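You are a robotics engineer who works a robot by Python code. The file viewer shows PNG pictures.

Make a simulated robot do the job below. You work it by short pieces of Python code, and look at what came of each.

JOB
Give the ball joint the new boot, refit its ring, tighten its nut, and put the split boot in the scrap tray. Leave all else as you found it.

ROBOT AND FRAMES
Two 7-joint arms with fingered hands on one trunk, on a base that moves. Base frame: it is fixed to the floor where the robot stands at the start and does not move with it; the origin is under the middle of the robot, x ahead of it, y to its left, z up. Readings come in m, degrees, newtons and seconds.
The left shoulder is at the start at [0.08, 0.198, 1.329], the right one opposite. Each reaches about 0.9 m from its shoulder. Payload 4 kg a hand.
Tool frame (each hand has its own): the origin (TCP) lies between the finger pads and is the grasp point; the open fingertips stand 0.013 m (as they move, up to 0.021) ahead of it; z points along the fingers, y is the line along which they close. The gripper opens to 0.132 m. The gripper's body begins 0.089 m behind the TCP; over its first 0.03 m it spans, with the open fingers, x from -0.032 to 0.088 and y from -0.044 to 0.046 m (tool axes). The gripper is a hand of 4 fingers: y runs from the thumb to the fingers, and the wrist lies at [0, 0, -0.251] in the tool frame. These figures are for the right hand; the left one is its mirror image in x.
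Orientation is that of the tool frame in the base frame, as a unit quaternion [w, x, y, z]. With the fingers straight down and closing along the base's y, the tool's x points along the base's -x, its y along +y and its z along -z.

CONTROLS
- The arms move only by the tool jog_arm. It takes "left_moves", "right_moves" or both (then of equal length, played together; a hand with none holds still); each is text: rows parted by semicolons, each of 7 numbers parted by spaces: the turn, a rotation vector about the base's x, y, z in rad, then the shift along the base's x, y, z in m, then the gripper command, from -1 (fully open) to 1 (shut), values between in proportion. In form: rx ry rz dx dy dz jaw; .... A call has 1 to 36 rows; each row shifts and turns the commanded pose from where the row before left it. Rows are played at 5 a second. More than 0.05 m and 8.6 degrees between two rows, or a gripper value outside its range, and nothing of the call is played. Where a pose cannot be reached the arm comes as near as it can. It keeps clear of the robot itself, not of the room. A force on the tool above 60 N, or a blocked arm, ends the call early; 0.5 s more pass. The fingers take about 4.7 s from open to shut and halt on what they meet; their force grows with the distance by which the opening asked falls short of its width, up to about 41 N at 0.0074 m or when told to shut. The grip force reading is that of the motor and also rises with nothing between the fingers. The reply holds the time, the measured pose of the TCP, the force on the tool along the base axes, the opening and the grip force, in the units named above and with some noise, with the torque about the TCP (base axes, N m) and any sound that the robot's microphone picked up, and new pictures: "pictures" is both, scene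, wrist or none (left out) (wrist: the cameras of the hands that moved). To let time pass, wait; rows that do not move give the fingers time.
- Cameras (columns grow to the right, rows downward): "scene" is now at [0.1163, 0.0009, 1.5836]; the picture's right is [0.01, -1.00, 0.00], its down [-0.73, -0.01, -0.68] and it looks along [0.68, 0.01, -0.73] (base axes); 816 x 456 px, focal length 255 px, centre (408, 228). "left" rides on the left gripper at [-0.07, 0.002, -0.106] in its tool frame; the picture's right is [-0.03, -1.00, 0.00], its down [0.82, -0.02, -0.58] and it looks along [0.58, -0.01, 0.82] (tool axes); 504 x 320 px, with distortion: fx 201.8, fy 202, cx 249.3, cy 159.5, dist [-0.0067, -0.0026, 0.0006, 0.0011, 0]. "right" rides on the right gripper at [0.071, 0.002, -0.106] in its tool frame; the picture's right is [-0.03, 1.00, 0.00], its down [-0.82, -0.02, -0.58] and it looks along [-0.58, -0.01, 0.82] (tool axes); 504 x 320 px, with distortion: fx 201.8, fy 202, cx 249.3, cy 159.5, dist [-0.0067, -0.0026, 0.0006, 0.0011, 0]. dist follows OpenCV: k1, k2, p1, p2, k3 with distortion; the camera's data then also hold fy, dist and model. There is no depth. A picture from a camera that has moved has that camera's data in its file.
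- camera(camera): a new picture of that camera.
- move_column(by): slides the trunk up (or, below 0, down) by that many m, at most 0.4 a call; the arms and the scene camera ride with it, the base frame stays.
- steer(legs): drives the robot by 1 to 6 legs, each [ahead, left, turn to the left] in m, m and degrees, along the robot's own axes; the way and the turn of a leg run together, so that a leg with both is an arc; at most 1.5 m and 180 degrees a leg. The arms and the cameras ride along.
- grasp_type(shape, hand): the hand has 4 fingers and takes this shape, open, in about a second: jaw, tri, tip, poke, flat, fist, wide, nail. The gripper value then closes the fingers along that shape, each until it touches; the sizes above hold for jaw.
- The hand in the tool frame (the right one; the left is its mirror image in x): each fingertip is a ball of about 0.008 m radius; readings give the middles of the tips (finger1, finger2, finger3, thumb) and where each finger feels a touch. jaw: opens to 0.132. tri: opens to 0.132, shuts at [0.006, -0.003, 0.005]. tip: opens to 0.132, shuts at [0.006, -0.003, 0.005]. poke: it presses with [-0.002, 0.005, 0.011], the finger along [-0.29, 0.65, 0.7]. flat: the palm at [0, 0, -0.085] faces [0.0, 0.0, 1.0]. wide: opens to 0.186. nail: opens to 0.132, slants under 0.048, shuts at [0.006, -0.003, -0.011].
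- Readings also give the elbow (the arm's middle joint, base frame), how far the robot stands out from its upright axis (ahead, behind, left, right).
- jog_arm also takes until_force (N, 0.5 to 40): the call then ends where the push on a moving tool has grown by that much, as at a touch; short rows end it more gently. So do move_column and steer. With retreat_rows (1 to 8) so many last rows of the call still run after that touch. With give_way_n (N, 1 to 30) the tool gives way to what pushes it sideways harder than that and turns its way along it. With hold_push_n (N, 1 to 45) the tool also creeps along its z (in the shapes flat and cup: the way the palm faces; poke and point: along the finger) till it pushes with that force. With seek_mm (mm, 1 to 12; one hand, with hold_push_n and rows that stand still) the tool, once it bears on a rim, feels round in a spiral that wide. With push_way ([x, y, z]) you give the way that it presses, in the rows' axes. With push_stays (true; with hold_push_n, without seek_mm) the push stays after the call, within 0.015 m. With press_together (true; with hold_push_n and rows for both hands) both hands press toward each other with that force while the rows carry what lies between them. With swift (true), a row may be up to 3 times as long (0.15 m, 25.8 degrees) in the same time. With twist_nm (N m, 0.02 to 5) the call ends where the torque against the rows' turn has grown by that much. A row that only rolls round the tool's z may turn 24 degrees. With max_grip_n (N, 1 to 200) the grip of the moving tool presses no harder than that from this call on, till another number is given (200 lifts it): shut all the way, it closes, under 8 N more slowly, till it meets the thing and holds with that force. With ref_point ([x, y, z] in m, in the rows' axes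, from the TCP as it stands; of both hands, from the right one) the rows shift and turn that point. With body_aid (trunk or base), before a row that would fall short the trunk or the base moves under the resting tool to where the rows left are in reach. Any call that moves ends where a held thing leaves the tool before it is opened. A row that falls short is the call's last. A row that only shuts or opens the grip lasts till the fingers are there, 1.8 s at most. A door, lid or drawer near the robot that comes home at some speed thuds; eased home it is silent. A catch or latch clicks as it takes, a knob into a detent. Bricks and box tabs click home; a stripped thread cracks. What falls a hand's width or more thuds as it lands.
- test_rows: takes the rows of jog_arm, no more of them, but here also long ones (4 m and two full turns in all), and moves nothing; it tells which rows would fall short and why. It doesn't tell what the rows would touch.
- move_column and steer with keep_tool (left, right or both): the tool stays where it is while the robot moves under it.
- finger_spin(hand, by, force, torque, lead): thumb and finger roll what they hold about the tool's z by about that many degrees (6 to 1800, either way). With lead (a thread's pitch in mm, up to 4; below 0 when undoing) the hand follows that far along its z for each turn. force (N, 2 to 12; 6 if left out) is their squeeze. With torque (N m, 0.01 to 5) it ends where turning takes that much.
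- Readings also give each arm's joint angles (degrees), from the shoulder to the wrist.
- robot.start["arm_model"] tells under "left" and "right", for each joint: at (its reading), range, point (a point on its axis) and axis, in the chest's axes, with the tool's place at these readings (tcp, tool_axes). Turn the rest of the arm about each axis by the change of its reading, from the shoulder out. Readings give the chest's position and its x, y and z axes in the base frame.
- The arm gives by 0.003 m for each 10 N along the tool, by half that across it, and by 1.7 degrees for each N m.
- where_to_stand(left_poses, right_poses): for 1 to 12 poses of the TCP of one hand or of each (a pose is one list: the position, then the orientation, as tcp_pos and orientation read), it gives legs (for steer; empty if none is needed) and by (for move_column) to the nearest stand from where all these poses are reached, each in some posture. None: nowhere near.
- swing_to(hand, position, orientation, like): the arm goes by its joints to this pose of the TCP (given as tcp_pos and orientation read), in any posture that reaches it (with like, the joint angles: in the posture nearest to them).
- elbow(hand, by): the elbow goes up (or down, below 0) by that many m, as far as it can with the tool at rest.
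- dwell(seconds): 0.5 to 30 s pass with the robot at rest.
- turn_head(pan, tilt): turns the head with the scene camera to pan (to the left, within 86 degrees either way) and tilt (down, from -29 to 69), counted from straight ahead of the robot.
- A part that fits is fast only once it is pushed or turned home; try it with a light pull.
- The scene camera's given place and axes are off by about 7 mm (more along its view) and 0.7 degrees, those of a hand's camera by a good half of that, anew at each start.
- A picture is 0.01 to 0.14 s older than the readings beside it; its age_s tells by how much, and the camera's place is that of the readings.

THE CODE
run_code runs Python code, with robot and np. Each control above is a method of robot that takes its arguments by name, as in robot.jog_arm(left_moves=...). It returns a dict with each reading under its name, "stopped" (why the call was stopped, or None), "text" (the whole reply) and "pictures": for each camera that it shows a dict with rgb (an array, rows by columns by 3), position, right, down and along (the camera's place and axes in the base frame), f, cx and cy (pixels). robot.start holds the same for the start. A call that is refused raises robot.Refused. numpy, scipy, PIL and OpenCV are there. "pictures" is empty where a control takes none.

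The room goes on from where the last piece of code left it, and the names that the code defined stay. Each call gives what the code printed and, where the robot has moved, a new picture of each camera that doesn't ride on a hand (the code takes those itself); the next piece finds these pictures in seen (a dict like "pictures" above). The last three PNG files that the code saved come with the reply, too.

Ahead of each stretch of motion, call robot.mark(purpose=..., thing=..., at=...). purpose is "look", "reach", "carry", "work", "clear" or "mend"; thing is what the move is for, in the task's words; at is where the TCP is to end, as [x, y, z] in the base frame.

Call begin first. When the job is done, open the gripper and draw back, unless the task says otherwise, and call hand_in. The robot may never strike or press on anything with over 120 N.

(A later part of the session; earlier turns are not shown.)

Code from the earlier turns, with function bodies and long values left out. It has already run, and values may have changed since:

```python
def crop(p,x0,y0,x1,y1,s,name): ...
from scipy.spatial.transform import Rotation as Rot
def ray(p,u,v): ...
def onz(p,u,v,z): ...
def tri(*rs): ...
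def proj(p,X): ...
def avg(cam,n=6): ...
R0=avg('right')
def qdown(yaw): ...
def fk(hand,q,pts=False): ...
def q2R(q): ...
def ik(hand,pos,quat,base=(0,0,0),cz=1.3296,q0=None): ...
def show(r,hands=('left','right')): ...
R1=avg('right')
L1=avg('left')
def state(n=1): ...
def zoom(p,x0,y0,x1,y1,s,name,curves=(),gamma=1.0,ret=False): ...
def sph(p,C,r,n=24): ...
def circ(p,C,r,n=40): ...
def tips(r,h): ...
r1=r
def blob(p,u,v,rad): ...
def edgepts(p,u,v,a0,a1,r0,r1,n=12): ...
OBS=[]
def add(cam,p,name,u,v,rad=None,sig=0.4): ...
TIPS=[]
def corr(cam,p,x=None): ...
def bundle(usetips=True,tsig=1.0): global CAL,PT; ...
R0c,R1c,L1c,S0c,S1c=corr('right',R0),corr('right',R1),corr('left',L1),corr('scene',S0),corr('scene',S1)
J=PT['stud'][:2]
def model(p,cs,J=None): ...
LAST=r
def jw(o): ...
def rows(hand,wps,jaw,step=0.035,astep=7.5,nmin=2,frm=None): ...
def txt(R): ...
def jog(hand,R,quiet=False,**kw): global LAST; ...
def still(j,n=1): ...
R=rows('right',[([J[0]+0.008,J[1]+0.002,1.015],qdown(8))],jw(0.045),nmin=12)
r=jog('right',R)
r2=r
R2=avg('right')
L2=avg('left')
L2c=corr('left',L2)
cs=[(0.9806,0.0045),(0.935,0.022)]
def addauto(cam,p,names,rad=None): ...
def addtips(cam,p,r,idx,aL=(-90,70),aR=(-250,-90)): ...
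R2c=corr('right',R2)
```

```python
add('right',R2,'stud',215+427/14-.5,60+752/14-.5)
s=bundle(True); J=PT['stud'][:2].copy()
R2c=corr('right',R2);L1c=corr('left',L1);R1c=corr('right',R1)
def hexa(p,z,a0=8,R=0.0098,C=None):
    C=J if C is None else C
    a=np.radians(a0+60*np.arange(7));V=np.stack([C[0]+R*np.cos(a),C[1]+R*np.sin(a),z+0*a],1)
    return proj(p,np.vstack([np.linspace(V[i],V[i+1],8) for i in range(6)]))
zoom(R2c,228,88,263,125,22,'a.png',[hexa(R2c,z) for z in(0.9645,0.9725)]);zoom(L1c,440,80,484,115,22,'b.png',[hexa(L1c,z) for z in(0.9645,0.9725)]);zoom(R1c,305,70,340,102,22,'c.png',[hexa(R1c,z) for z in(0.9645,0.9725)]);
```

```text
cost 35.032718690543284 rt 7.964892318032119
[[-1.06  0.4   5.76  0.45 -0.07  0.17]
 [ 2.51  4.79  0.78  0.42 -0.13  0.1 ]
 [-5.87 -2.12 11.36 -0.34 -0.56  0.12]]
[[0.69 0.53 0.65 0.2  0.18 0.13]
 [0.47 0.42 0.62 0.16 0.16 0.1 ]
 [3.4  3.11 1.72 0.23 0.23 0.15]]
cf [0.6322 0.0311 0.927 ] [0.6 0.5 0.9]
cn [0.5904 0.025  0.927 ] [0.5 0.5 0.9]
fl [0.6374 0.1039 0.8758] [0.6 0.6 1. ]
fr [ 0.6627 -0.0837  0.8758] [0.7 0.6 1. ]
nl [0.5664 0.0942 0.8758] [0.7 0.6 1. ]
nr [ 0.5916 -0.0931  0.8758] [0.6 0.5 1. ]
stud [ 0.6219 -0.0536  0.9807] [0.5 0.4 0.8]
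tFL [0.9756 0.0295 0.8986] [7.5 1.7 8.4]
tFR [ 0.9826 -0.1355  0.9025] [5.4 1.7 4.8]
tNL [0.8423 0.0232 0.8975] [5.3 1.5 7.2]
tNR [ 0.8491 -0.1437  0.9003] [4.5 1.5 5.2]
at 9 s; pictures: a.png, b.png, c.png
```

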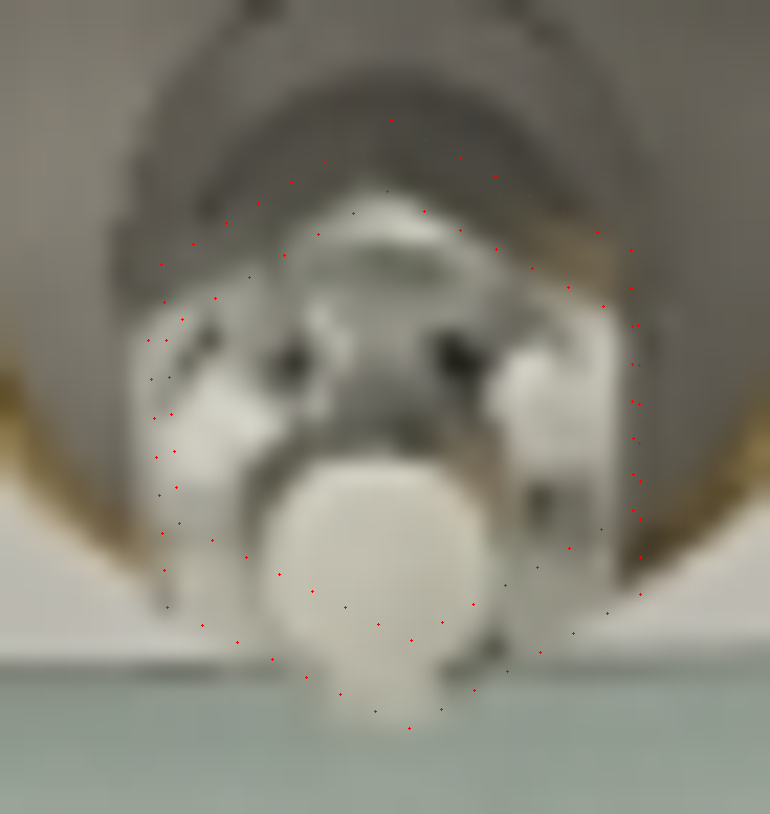

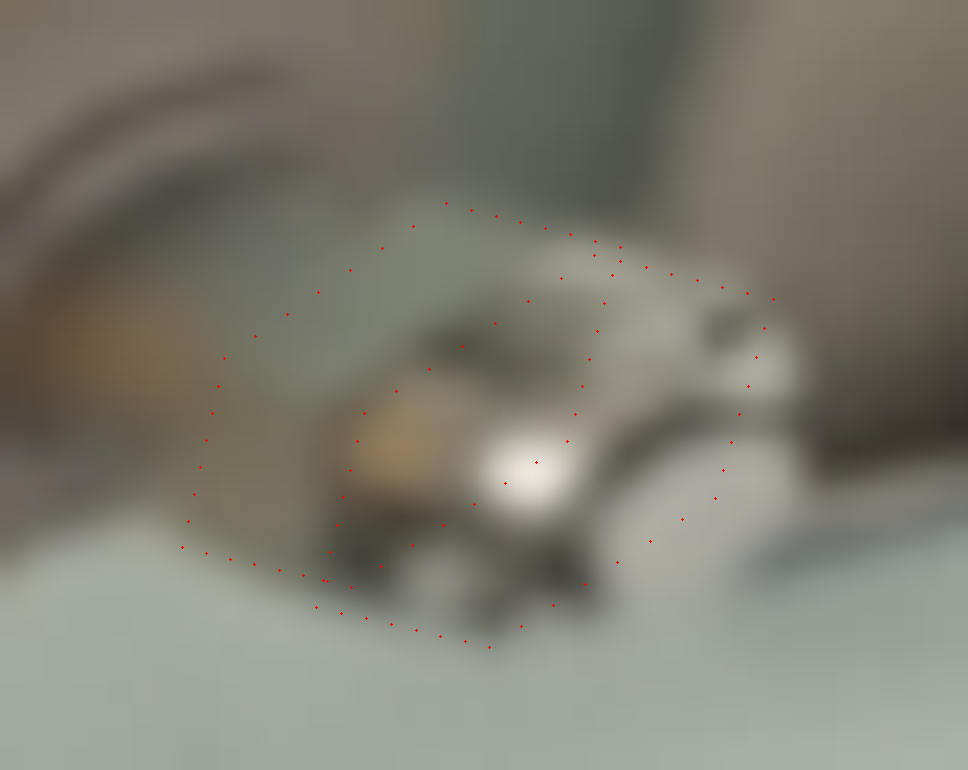

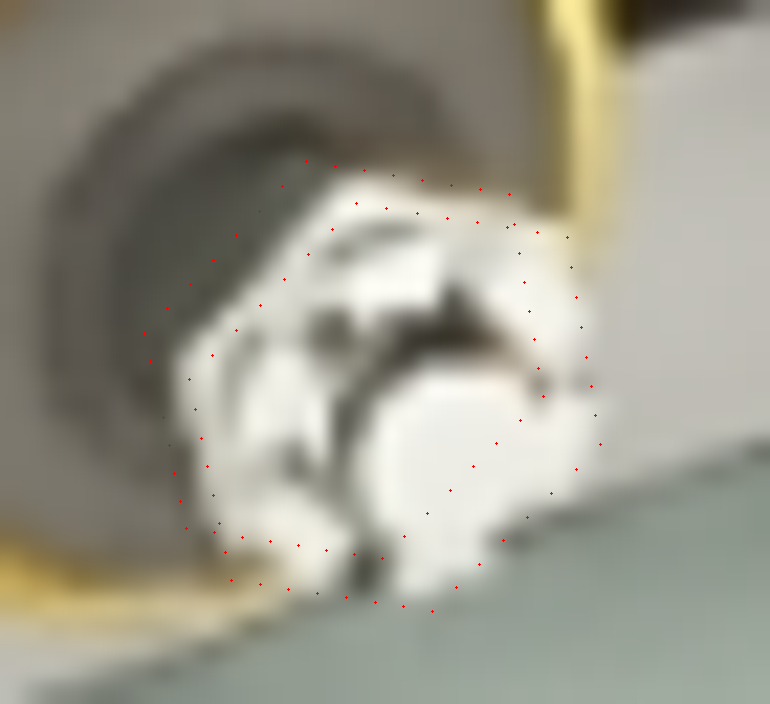

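```python
J=np.array([0.6217,-0.0540])
PIN=np.array([0.018,0,0.0053])
def tcp_for(pt,yaw,off): return np.array(pt)-q2R(qdown(yaw)).apply(off)
def pinch(r): 
    t=tips(r,'right'); return (t[0]+t[3])/2
g=tcp_for([*J,0.968],8,PIN); print(g)
robot.mark(purpose='reach',thing='nut of the ball joint',at=list(g))
R=rows('right',[(g+[0,0,0.02],qdown(8)),(g,qdown(8))],jw(0.027),step=0.012)
r=jog('right',R); print(pinch(r))
R3=avg('right');R3c=corr('right',R3);L3=avg('left',3);r3=r
zoom(R3c,170,60,330,190,7,'a.png',[hexa(R3c,0.971)]+[sph(R3c,c,0.008) for c in tips(r,'right')],0.8);zoom(L3,384,40,504,140,8,'b.png');
```

```text
[ 0.6395 -0.0515  0.9733]
stopped: None t 10.1
right tcp_pos=[0.6404, -0.0511, 0.9814] orientation=[-0.001, -0.069, 0.998, 0.0] force=[-2.1, -1.2, 21.4] ft_torque=[0.09, 0.45, 0.01] opening=0.0267 gripper_force=0.1 joint angles=[-26.4, -35.2, 71.9, 73.4, 124.1, 142.8, 40.5]
   right_touch : [[0.019, 0.0077, 0.0075], None, None, None]
   right joints allow a turn about the tool's z of : [150.0, -220.0]
 tips [[0.0187, 0.0101, -0.0008], [-0.0185, 0.0215, 0.0049], [-0.0189, -0.0209, 0.0048], [0.0183, -0.021, 0.0054]]
[ 0.6228 -0.059   0.9791]
at 10 s; pictures: scene, a.png, b.png
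```

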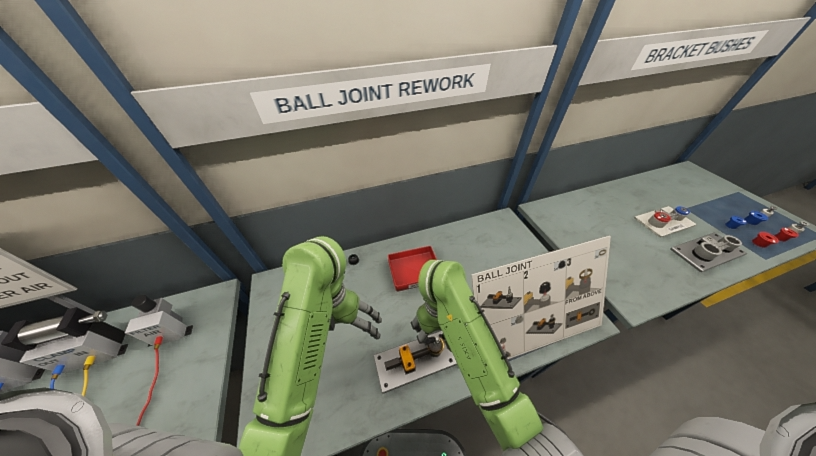

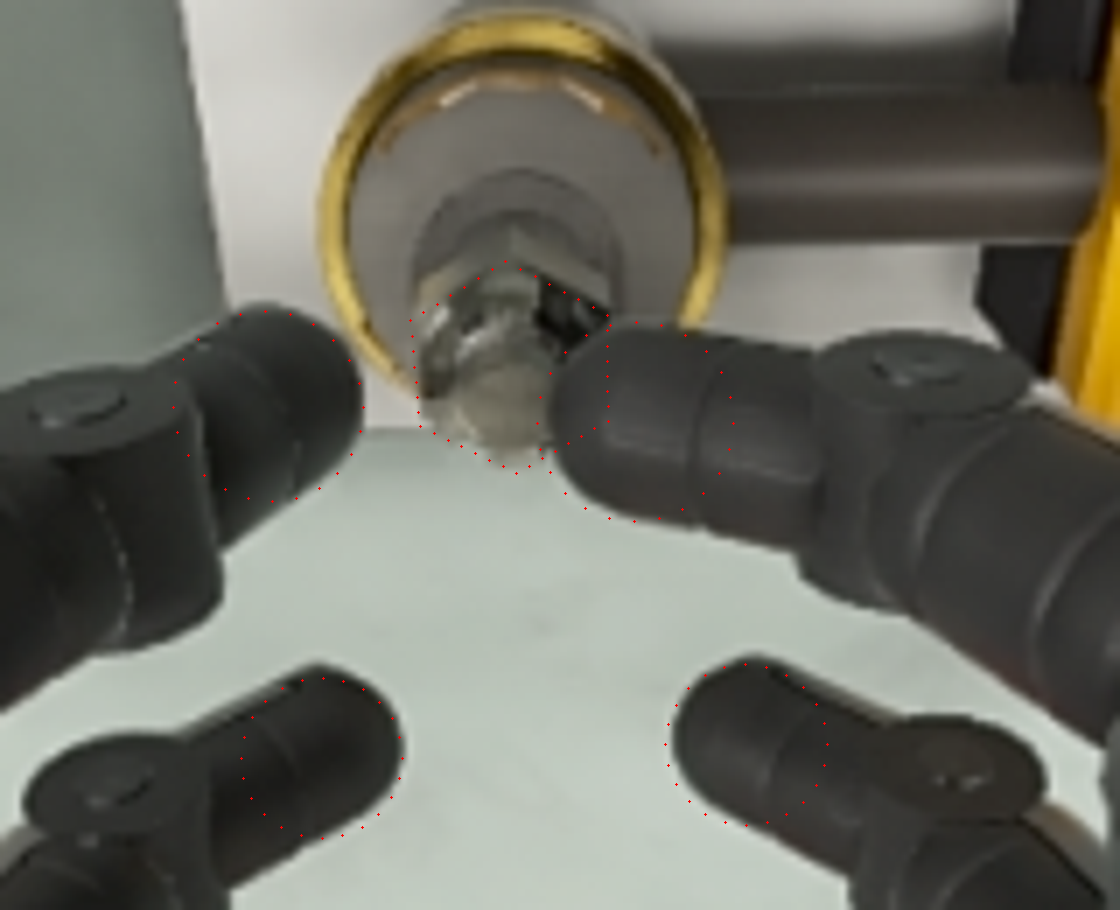

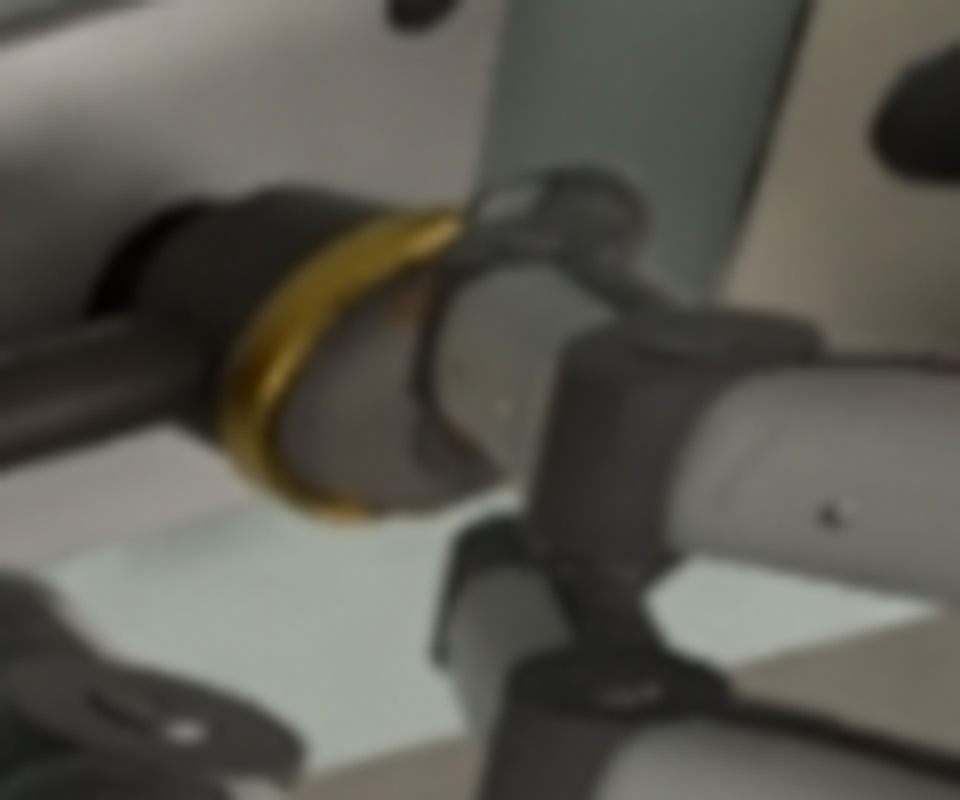

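```python
robot.mark(purpose='mend',thing='nut of the ball joint',at=list(g))
r=jog('right',[[0,0,0,0,0,0.008,jw(0.034)],[0,0,0,0,0,0.007,jw(0.034)]]); print(pinch(r))
```

```text
stopped: None t 11.0
right tcp_pos=[0.6378, -0.0515, 0.989] orientation=[0.0, -0.07, 0.998, -0.002] force=[-0.2, 0.0, 0.5] ft_torque=[0.0, -0.02, -0.04] opening=0.0337 gripper_force=0.1 joint angles=[-26.6, -36.3, 73.6, 73.5, 122.7, 144.2, 39.5]
   right joints allow a turn about the tool's z of : [150.0, -220.0]
 tips [[0.018, 0.0264, 0.0062], [-0.0178, 0.0248, 0.0053], [-0.0178, -0.0255, 0.0046], [0.0178, -0.0253, 0.0051]]
[ 0.62   -0.0535  0.9834]
at 11 s; pictures: scene
```

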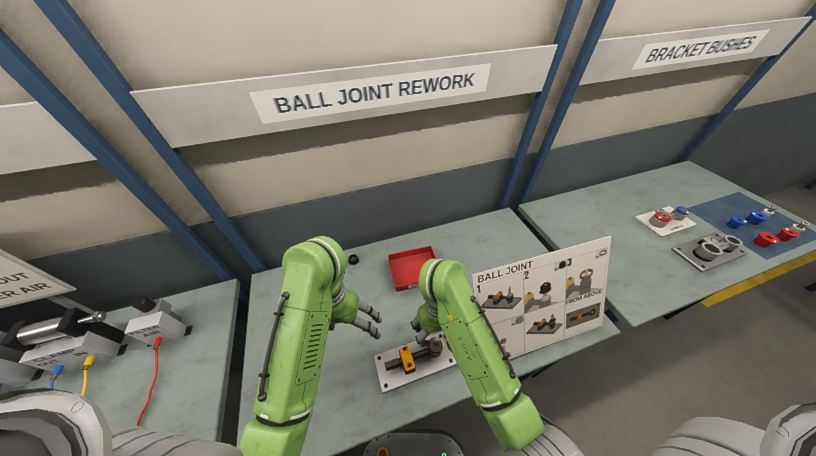

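```python
ps=[robot.camera(camera='right')['pictures']['right'] for i in range(6)]
for p in ps: print(p['position'],p['along'],p['right'])
R4=avg('right');r4=r
for p,rr in ((R0,robot.start),(R1,r1),(R2,r2),(R3,r3),(R4,r4)):
    Q=q2R(rr['right_orientation']).inv(); print(Q.apply(p['position']-rr['right_tcp_pos']),Q.apply(p['along']),Q.apply(p['right']))
R4c=corr('right',R4)
zoom(R4c,170,60,330,190,7,'a.png',[hexa(R4c,0.971),circ(R4c,[*J,0.9807],0.0042)]+[sph(R4c,c,0.008) for c in tips(r,'right')],0.8);
```

```text
[ 0.5687 -0.0591  1.0929] [ 0.5717  0.063  -0.8181] [-0.1141  0.9934 -0.0033]
[ 0.5687 -0.0591  1.0929] [ 0.5717  0.063  -0.8181] [-0.1141  0.9934 -0.0033]
[ 0.5687 -0.0591  1.0929] [ 0.5717  0.063  -0.8181] [-0.1141  0.9934 -0.0033]
[ 0.5687 -0.0591  1.0929] [ 0.5717  0.063  -0.8181] [-0.1141  0.9934 -0.0033]
[ 0.5687 -0.0591  1.0929] [ 0.5717  0.063  -0.8181] [-0.1141  0.9934 -0.0033]
[ 0.5687 -0.0591  1.0929] [ 0.5717  0.063  -0.8181] [-0.1141  0.9934 -0.0033]
[ 0.0706  0.0022 -0.1065] [-0.5781 -0.0134  0.8159] [-0.0243  0.9997 -0.0008]
[ 0.0702  0.0031 -0.1065] [-0.578 -0.014  0.816] [-0.0253  0.9996 -0.0007]
[ 0.0694  0.0017 -0.1058] [-0.5762 -0.0151  0.8171] [-0.0239  0.9996  0.0018]
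[ 0.0705  0.0028 -0.1062] [-0.5765 -0.0141  0.817 ] [-0.0252  0.9996 -0.0005]
[ 0.0695  0.0017 -0.1039] [-0.5751 -0.0142  0.818 ] [-0.0257  0.9996 -0.0007]
at 11 s; pictures: a.png
```

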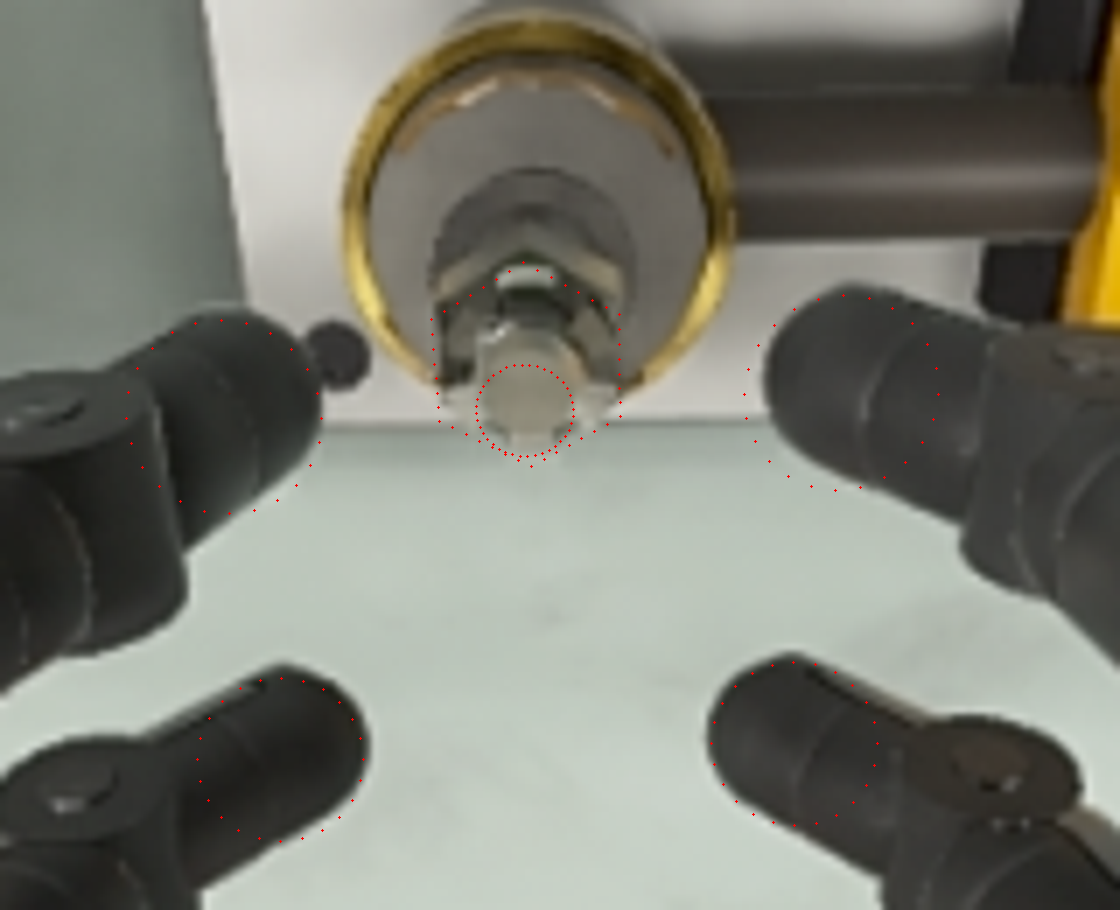

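```python
CT={'right':(np.array([0.0704,0.0023,-0.1063]),np.array([-0.0248,0.9997,-0.0004]),np.array([-0.5775,-0.014,0.8163])),
    'left':(np.array([-0.0704,0.0023,-0.1063]),np.array([-0.0248,-0.9997,0.0004]),np.array([0.5775,-0.014,0.8163]))}
def pose(hand,p=None):
    if p is None: p=robot.camera(camera=hand)['pictures'][hand]
    c,rt,al=CT[hand]
    Q=Rot.align_vectors([p['right'],p['down'],p['along']],[rt,np.cross(al,rt),al])[0]
    x,y,z,w=Q.as_quat()
    return p['position']-Q.apply(c),np.array([w,x,y,z])
def pt(hand,off,p=None):
    a,q=pose(hand,p); return a+q2R(q).apply(off)
def go(hand,wps,jaw,step=0.03,astep=7.0,nmin=2,extra=[],**kw):
    return jog(hand,rows(hand,wps,jaw,step,astep,nmin,frm=pose(hand))+extra,**kw)
print(pose('right'),pose('left'),r['left_tcp_pos'])
robot.mark(purpose='reach',thing='nut of the ball joint',at=list(g))
r=go('right',[(g,qdown(8))],jw(0.034),step=0.005,until_force=5)
print(pose('right'),pt('right',PIN))
R5=avg('right',3);R5c=corr('right',R5)
zoom(R5c,170,60,330,190,7,'a.png',[hexa(R5c,0.971),hexa(R5c,0.963),circ(R5c,[*J,0.9807],0.0042)],0.8);
```

```text
(array([ 0.6385, -0.052 ,  0.9864]), array([-0.0015, -0.0695,  0.9976, -0.0019])) (array([0.6615, 0.1631, 1.073 ]), array([-0.0004,  0.1035,  0.9946, -0.001 ])) [0.6609, 0.1628, 1.0723]
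stopped: None t 12.2
right tcp_pos=[0.6412, -0.0511, 0.9739] orientation=[-0.001, -0.069, 0.998, -0.002] force=[0.9, 0.4, -0.3] ft_torque=[0.01, 0.01, 0.02] opening=0.0336 gripper_force=0.1 joint angles=[-26.6, -34.8, 70.3, 74.1, 124.6, 141.7, 41.4]
   right joints allow a turn about the tool's z of : [150.0, -220.0]
 tips [[0.0174, 0.0255, 0.0065], [-0.0178, 0.0248, 0.0053], [-0.0178, -0.0255, 0.0046], [0.0178, -0.0253, 0.0051]]
(array([ 0.6412, -0.051 ,  0.9733]), array([-0.0011, -0.0694,  0.9976, -0.0021])) [ 0.6234 -0.0535  0.9681]
at 12 s; pictures: scene, a.png
```

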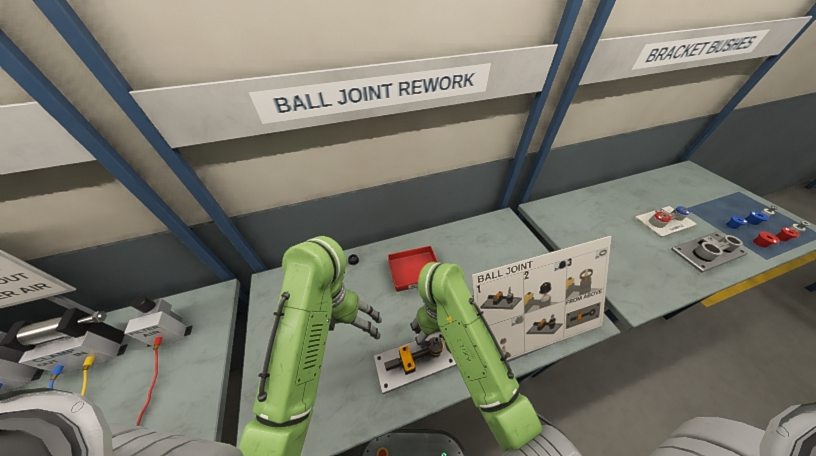

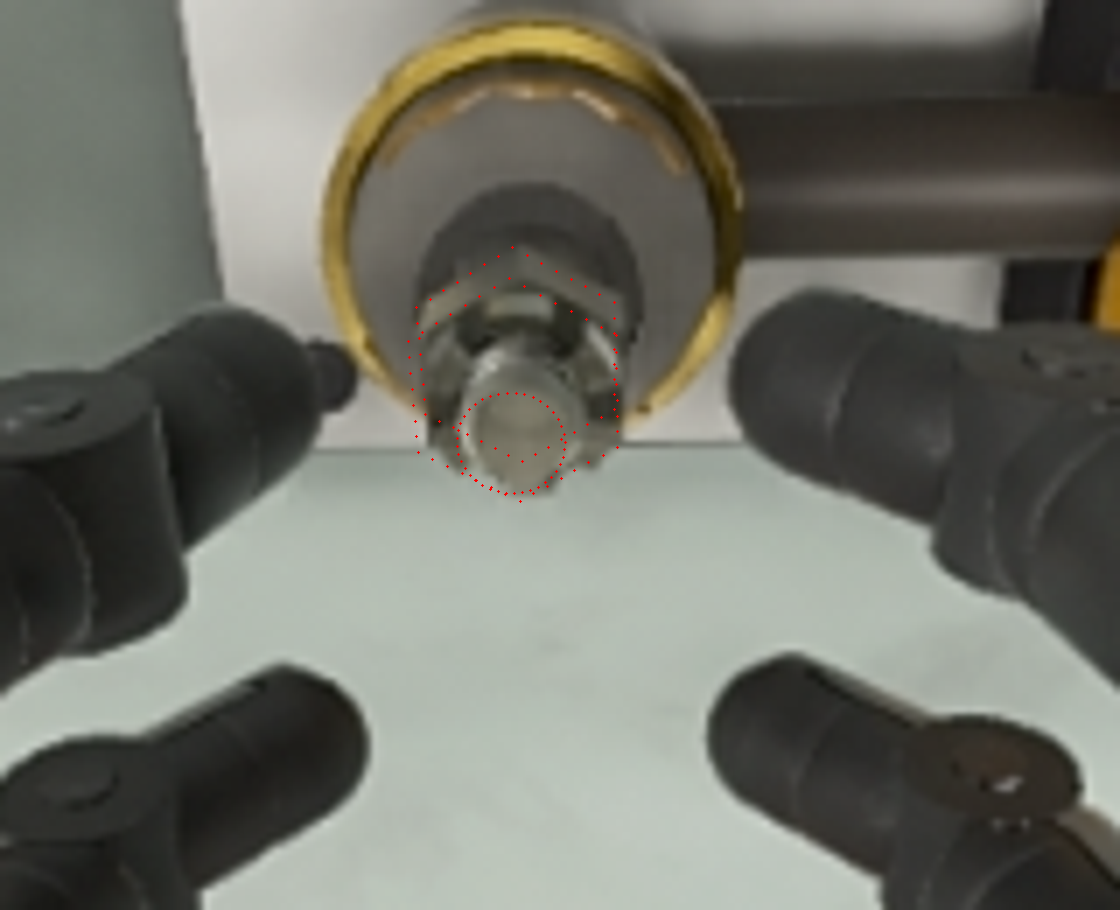

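```python
J=np.array([0.6217,-0.0537])
robot.mark(purpose='work',thing='nut of the ball joint',at=list(g))
r=jog('right',[[0,0,0,-0.0014,-0.0002,0,jw(0.024)]]+still(1),max_grip_n=10)
print(pose('right'),pt('right',PIN))
def look(name='a.png',hand='right',box=(170,50,330,190),s=6,curves=None,gamma=0.8):
    p=corr(hand,avg(hand,3)); zoom(p,*box,s,name,curves(p) if curves else [],gamma); return p
R6c=look()
```

```text
stopped: None t 14.8
right tcp_pos=[0.6393, -0.0498, 0.9744] orientation=[-0.001, -0.069, 0.998, -0.002] force=[0.4, 0.6, -0.1] ft_torque=[0.05, -0.01, 0.0] opening=0.0086 gripper_force=10.5 joint angles=[-26.6, -35.1, 70.3, 74.4, 124.6, 141.6, 41.5]
   right_touch : [[0.0179, 0.0096, 0.0055], None, None, [0.0178, -0.0084, 0.0058]]
   right joints allow a turn about the tool's z of : [150.0, -220.0]
 tips [[0.0182, 0.0141, 0.0046], [-0.0182, 0.0046, 0.0052], [-0.017, -0.0052, 0.0058], [0.0179, -0.0138, 0.0051]]
(array([ 0.6386, -0.0512,  0.9731]), array([-0.0022, -0.0689,  0.9976, -0.0023])) [ 0.6208 -0.0537  0.9679]
at 15 s; pictures: scene, a.png
```

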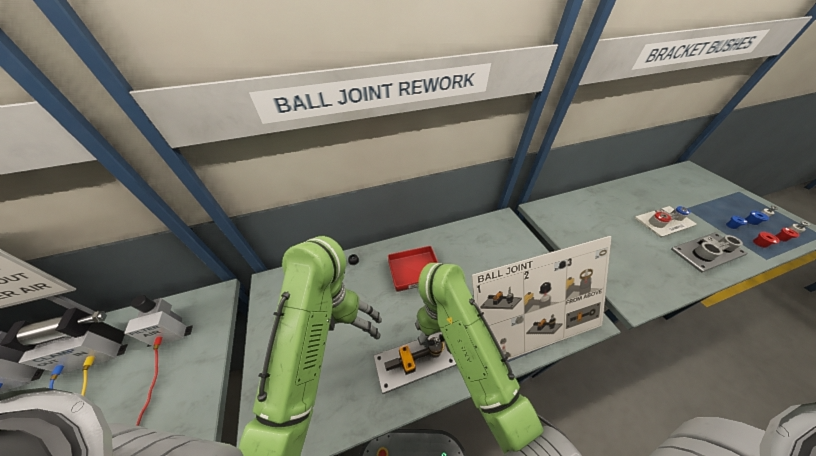

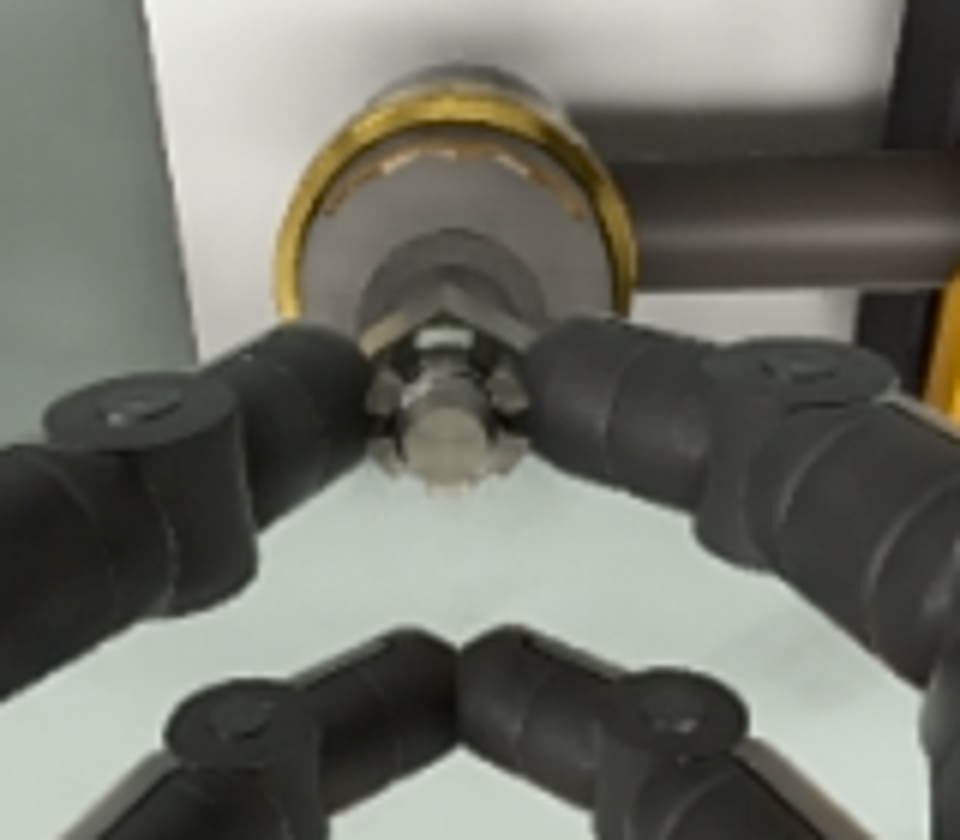

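```python
try:
    r=robot.finger_spin(hand='right',by=-25,force=10,lead=-1.5); LAST=r
    show(r,['right']); print(r['right_fingertips'])
except robot.Refused as e: print('refused',e)
print(pose('right'),pt('right',PIN))
R7c=look()
```

```text
stopped: the grip shut on nothing t 22.3
right tcp_pos=[0.6285, -0.0543, 0.9781] orientation=[0.0, -0.275, 0.962, 0.002] force=[-7.6, -1.0, 1.4] ft_torque=[-0.01, 0.09, -0.01] opening=0.0016 gripper_force=6.9 joint angles=[-26.3, -39.6, 74.9, 73.3, 126.4, 139.7, 18.8]
   left_mean force : [-0.04, 0.12, 0.09]
   right_mean force : [-8.95, -2.95, 1.72]
   fingers rolled : -25.0
   strokes : 1
[[0.0187, 0.0118, 0.0016], [-0.0182, 0.003, 0.0035], [-0.017, -0.0052, 0.0058], [0.0188, 0.0016, -0.0001]]
(array([ 0.6302, -0.0551,  0.9781]), array([-0.0009, -0.2743,  0.9616,  0.0008])) [ 0.6149 -0.0646  0.9728]
at 22 s; pictures: scene, a.png
```

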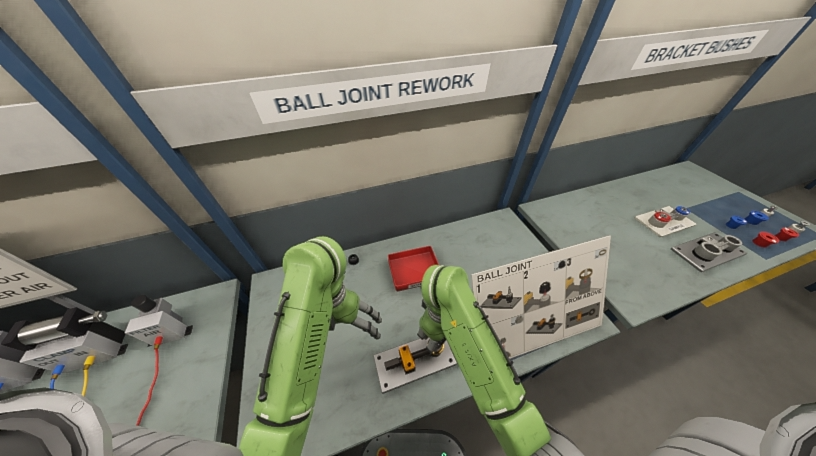

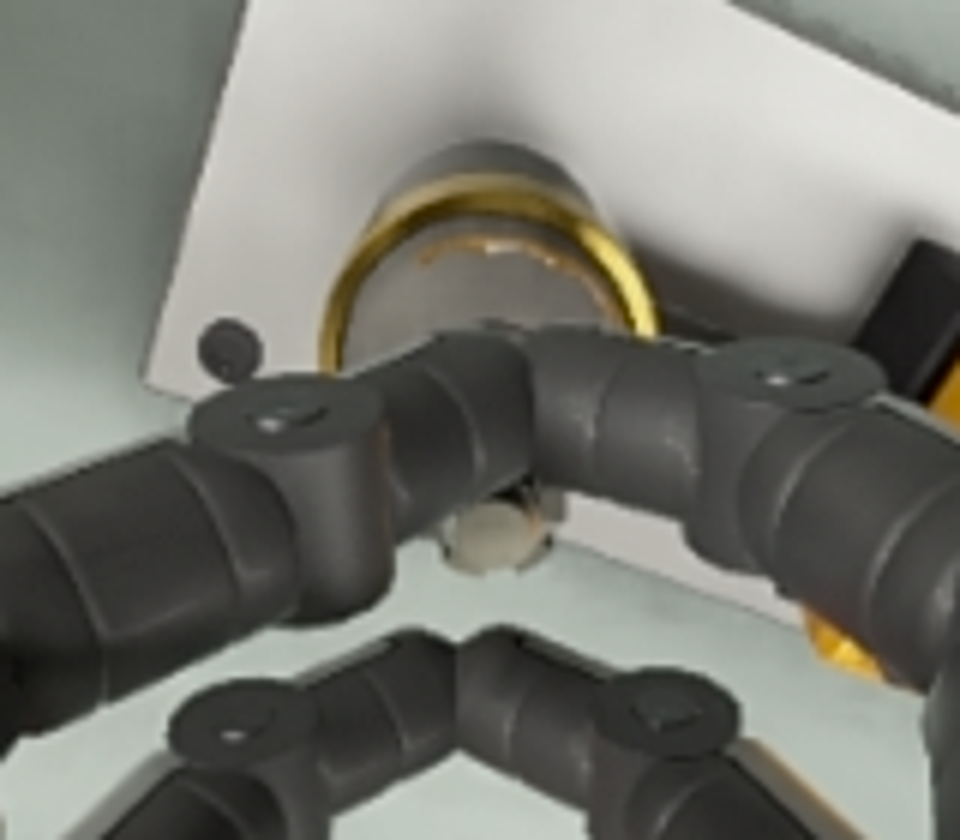

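```python
g=tcp_for([*J,0.968],32,PIN)
robot.mark(purpose='mend',thing='nut of the ball joint',at=list(g))
r=jog('right',still(jw(0.034)))
print(pose('right'),pt('right',PIN))
R8c=look(curves=lambda p:[hexa(p,0.971,32),circ(p,[*J,0.9807],0.0042)],box=(200,70,300,170),s=9)
```

```text
stopped: None t 24.1
right tcp_pos=[0.6309, -0.0543, 0.979] orientation=[0.0, -0.275, 0.962, 0.001] force=[-0.2, 0.0, 0.2] ft_torque=[-0.03, 0.01, 0.0] opening=0.0366 gripper_force=0.0 joint angles=[-26.3, -39.7, 74.9, 73.5, 126.4, 139.7, 18.8]
   left_mean force : [0.07, -0.01, 0.2]
   right_mean force : [-1.63, -0.07, 0.99]
   right joints allow a turn about the tool's z of : [170.0, -200.0]
 tips [[0.0178, 0.0262, 0.005], [-0.0179, 0.0259, 0.0046], [-0.018, -0.0256, 0.0054], [0.0178, -0.025, 0.0054]]
(array([ 0.6312, -0.0537,  0.9777]), array([-0.0006, -0.2751,  0.9614,  0.0003])) [ 0.6159 -0.0632  0.9724]
at 24 s; pictures: scene, a.png
```

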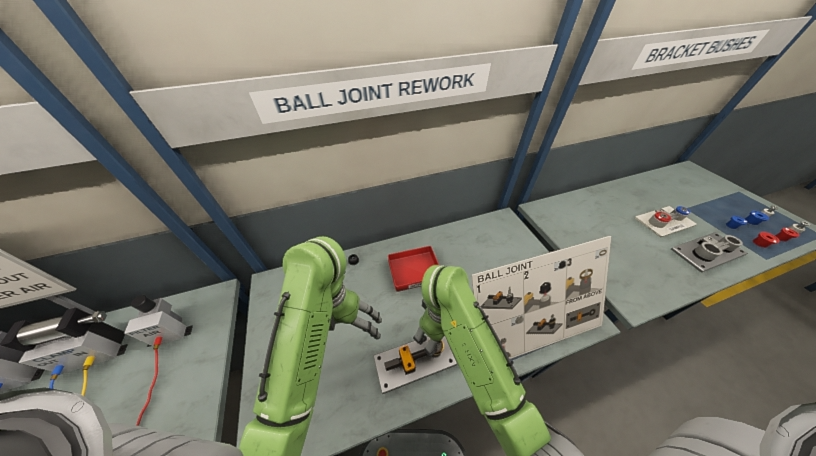

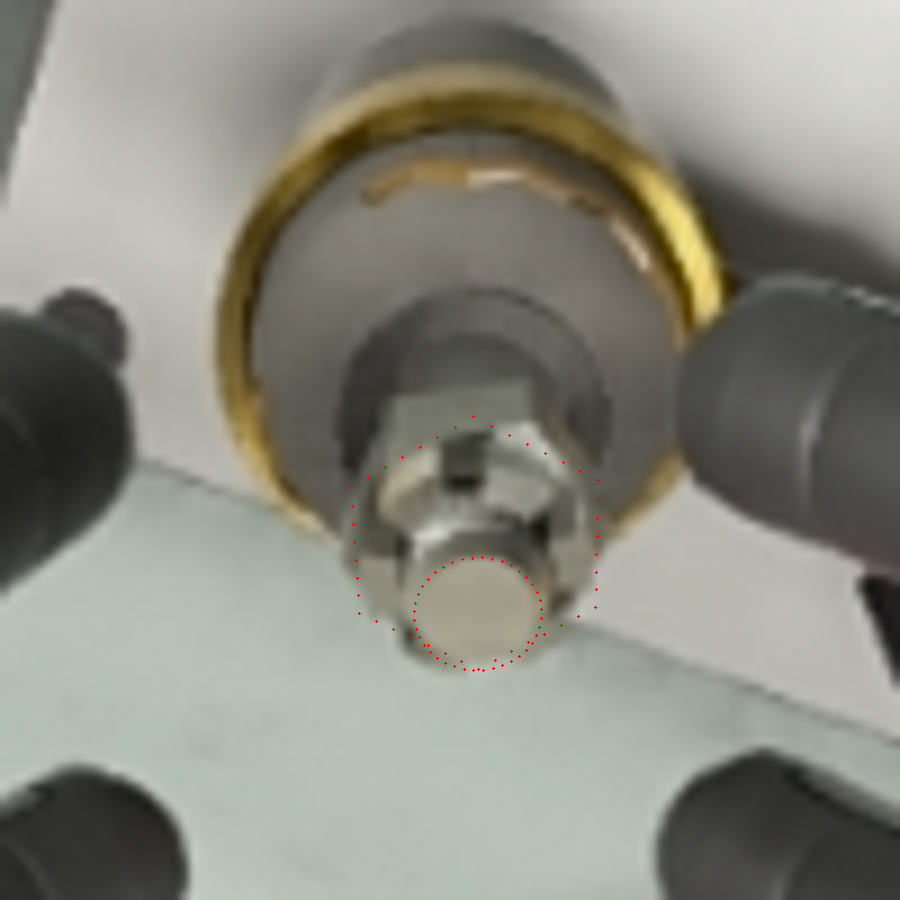

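```python
def yaw_of(q):
    x=q2R(q).apply([-1,0,0]); return np.degrees(np.arctan2(x[1],x[0]))
def turn(hand,deg,to,jaw,per=15,off=PIN,extra=[],early=False,**kw):
    a,q=pose(hand); o=q2R(q).apply(off); d=np.array(to)-(a+o)
    n=int(np.ceil(abs(deg)/per)); k=min(n,3) if early else n
    R=[[0,0,np.radians(deg/n),*(d/k if i<k else d*0),jaw] for i in range(n)]
    return jog(hand,R+extra,ref_point=[float(v) for v in o],**kw)
robot.mark(purpose='reach',thing='nut of the ball joint',at=list(tcp_for([*J,0.968],-112,PIN)))
y=yaw_of(pose('right')[1])
try: r=turn('right',-112-y,[*J,0.968],jw(0.034),early=True)
except robot.Refused as e:
    print('refused',e); r=turn('right',-112-y,[*J,0.968],jw(0.034),per=8.5,early=True)
print(yaw_of(pose('right')[1]),pt('right',PIN))
R9=avg('right');r9=r
R9c=look(curves=lambda p:[hexa(p,0.971,8),circ(p,[*J,0.9807],0.0042)],box=(190,50,310,170),s=8)
```

```text
refused row 1 steps farther than a row can; nothing moved
stopped: None t 28.1
right tcp_pos=[0.6169, -0.0691, 0.9753] orientation=[0.002, 0.83, 0.558, -0.002] force=[0.4, -0.1, 0.2] ft_torque=[-0.05, -0.03, -0.03] opening=0.0358 gripper_force=0.1 joint angles=[-24.4, -26.7, 46.2, 97.8, 107.7, 161.5, 142.5]
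   right joints allow a turn about the tool's z of : [30.0, -340.0]
 tips [[0.018, 0.0251, 0.0051], [-0.0172, 0.0251, 0.0053], [-0.0182, -0.0249, 0.0046], [0.0178, -0.025, 0.0054]]
-112.22204694894072 [ 0.6241 -0.0521  0.9681]
at 28 s; pictures: scene, a.png
```

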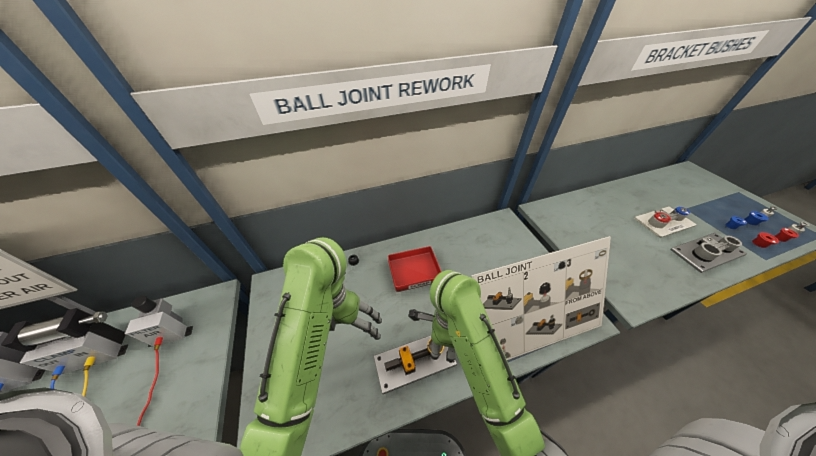

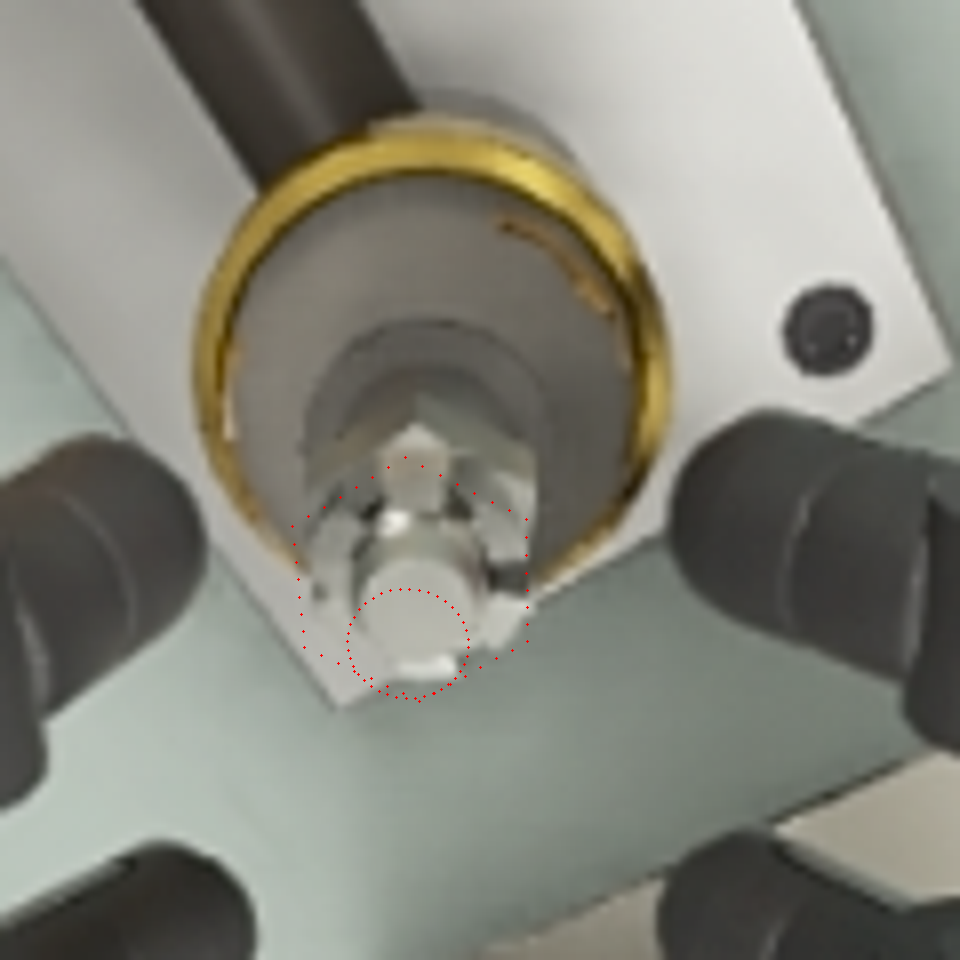

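```python
R9c=corr('right',R9)
zoom(R9c,0,0,504,320,2.5,'a.png',[circ(R9c,PT[n],0.0048,16) for n in('nr','fr','nl','fl','cn','cf')]+[circ(R9c,[*J,0.935],0.022)]);
print(proj(R9c,PT['nr']),blob(R9,190+828/8-.5,50+329/8-.5,8.5))
```

```text
[[234.6005 126.1938]] (np.float64(293.04184269923024), np.float64(90.90873314427918))
at 28 s; pictures: a.png
```

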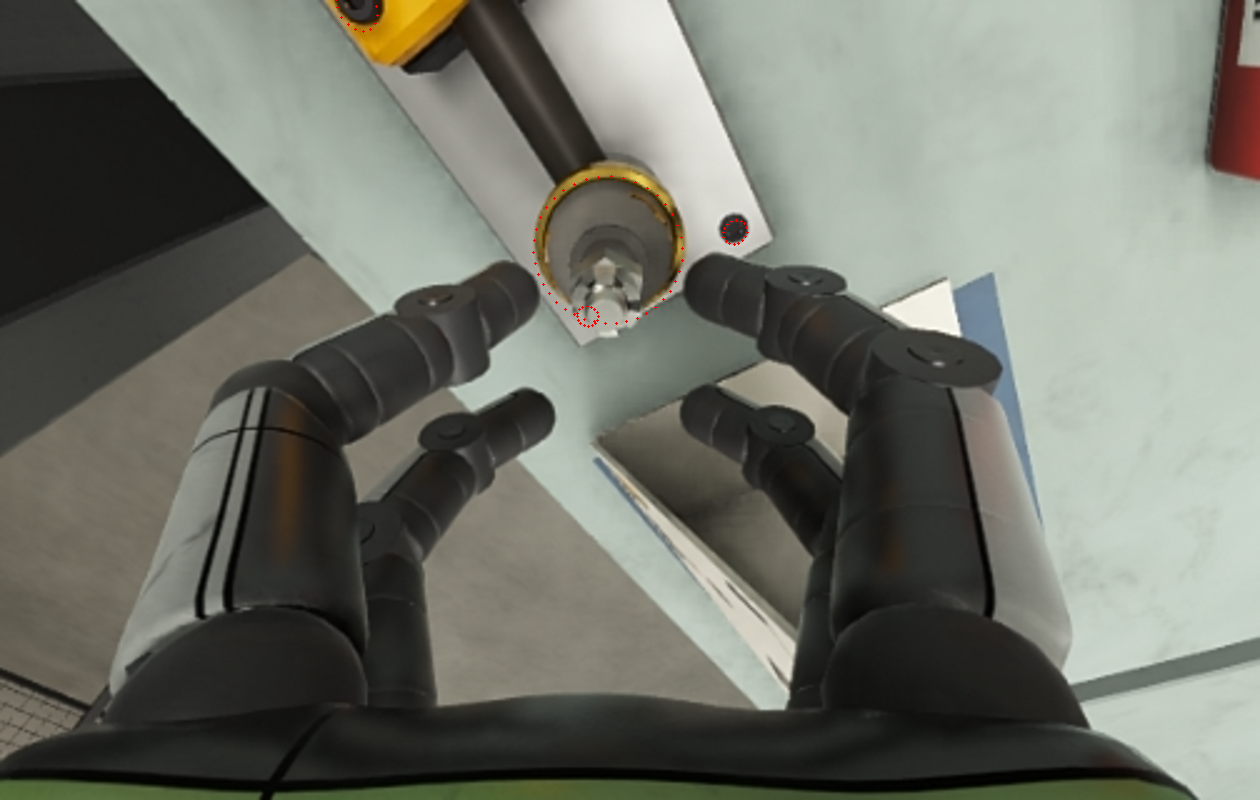

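```python
add('right',R9,'fr',293.04,90.9); add('right',R9,'stud',241.75,125.75)
add('right',R5,'stud',170+522/7-.5,60+441/7-.5)
s=bundle(True); print(s.x[-21:].reshape(-1,3).round(1))
for p,uv in ((R9,(241.75,125.75)),(R5,(170+522/7-.5,60+441/7-.5)),(R2,(245,113.2))):
    X=onz(corr('right',p),*uv,PT['stud'][2]); a,q=pose('right',p); print(X,q2R(q).inv().apply(X-a))
```

```text
cost 40.98828420383289 rt 8.074046323083328
[[-0.52  0.23  6.06  0.44 -0.25  0.01]
 [ 2.2   5.15  1.48  0.55  0.01  0.11]
 [-6.17 -2.86 11.62 -0.42 -0.59  0.12]]
[[0.68 0.5  0.64 0.17 0.18 0.11]
 [0.35 0.33 0.53 0.12 0.12 0.09]
 [3.38 3.07 1.68 0.22 0.23 0.15]]
cf [0.6325 0.0317 0.9261] [0.4 0.4 0.8]
cn [0.5905 0.0256 0.9261] [0.4 0.4 0.8]
fl [0.6375 0.1048 0.8747] [0.5 0.5 0.8]
fr [ 0.6628 -0.083   0.8747] [0.4 0.4 0.8]
nl [0.5664 0.0951 0.8747] [0.5 0.5 0.8]
nr [ 0.5917 -0.0927  0.8747] [0.4 0.4 0.8]
stud [ 0.6225 -0.0531  0.9791] [0.3 0.2 0.6]
tFL [0.9764 0.0303 0.8969] [7.5 1.7 8.4]
tFR [ 0.9833 -0.1348  0.901 ] [5.4 1.6 4.7]
tNL [0.8428 0.024  0.8961] [5.3 1.4 7.2]
tNR [ 0.8496 -0.1432  0.8989] [4.5 1.5 5.1]
[[-0.3  0.1  0. ]
 [-0.2  0.   0.2]
 [-0.   0.2  0. ]
 [-0.1 -0.2  0. ]
 [ 0.4 -0.6 -0. ]
 [ 0.2  0.4 -0.3]
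 [-0.1 -0.  -0.1]]
[ 0.623  -0.0525  0.9791] [ 0.0171 -0.0009 -0.0057]
[ 0.6223 -0.0532  0.9791] [ 0.0191  0.0005 -0.0057]
[ 0.623  -0.0538  0.9791] [ 0.0079 -0.0001  0.0355]
at 28 s; pictures: none, as the robot has not moved
```

```python
J=np.array([0.6227,-0.0530]); ZS=0.9791
robot.mark(purpose='work',thing='nut of the ball joint',at=list(tcp_for([*J,0.966],-72,PIN)))
r=jog('right',[[0,0,0,-0.0007,-0.0003,-0.0018,jw(0.024)]]+still(1),max_grip_n=30)
print(yaw_of(pose('right')[1]),pt('right',PIN))
look('a.png',box=(190,50,310,170),s=7)
r=turn('right',32,pt('right',PIN),1,per=5.5,twist_nm=0.8)
print(yaw_of(pose('right')[1]),pt('right',PIN))
look('b.png',box=(190,50,310,170),s=7);
```

```text
stopped: None t 30.9
right tcp_pos=[0.6145, -0.0711, 0.9717] orientation=[0.002, 0.83, 0.558, -0.003] force=[0.1, 0.2, -0.1] ft_torque=[-0.06, 0.05, -0.02] opening=0.0096 gripper_force=29.7 joint angles=[-24.4, -26.6, 45.4, 98.4, 107.9, 161.2, 142.9]
   right_touch : [[0.0182, 0.0082, 0.0036], None, None, [0.0187, -0.0079, 0.0039]]
   right joints allow a turn about the tool's z of : [30.0, -340.0]
 tips [[0.0179, 0.0131, 0.0041], [-0.018, 0.0046, 0.0042], [-0.018, -0.0037, 0.0037], [0.0178, -0.0131, 0.0038]]
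-112.21879757222823 [ 0.6219 -0.0526  0.9661]
stopped: None t 32.5
right tcp_pos=[0.625, -0.0717, 0.9717] orientation=[0.002, 0.643, 0.766, -0.003] force=[-0.4, -1.2, -1.0] ft_torque=[-0.03, -0.02, 0.0] opening=0.0096 gripper_force=30.3 joint angles=[-23.9, -28.1, 50.6, 92.5, 114.5, 153.9, 116.7]
   right_touch : [[0.0177, 0.0078, 0.0039], None, None, [0.0184, -0.009, 0.0041]]
   right joints allow a turn about the tool's z of : [60.0, -310.0]
 tips [[0.0179, 0.0131, 0.0041], [-0.018, 0.0046, 0.0042], [-0.018, -0.0037, 0.0037], [0.0178, -0.0131, 0.0038]]
-80.10142125051713 [ 0.622  -0.0529  0.9663]
at 32 s; pictures: scene, a.png, b.png
```

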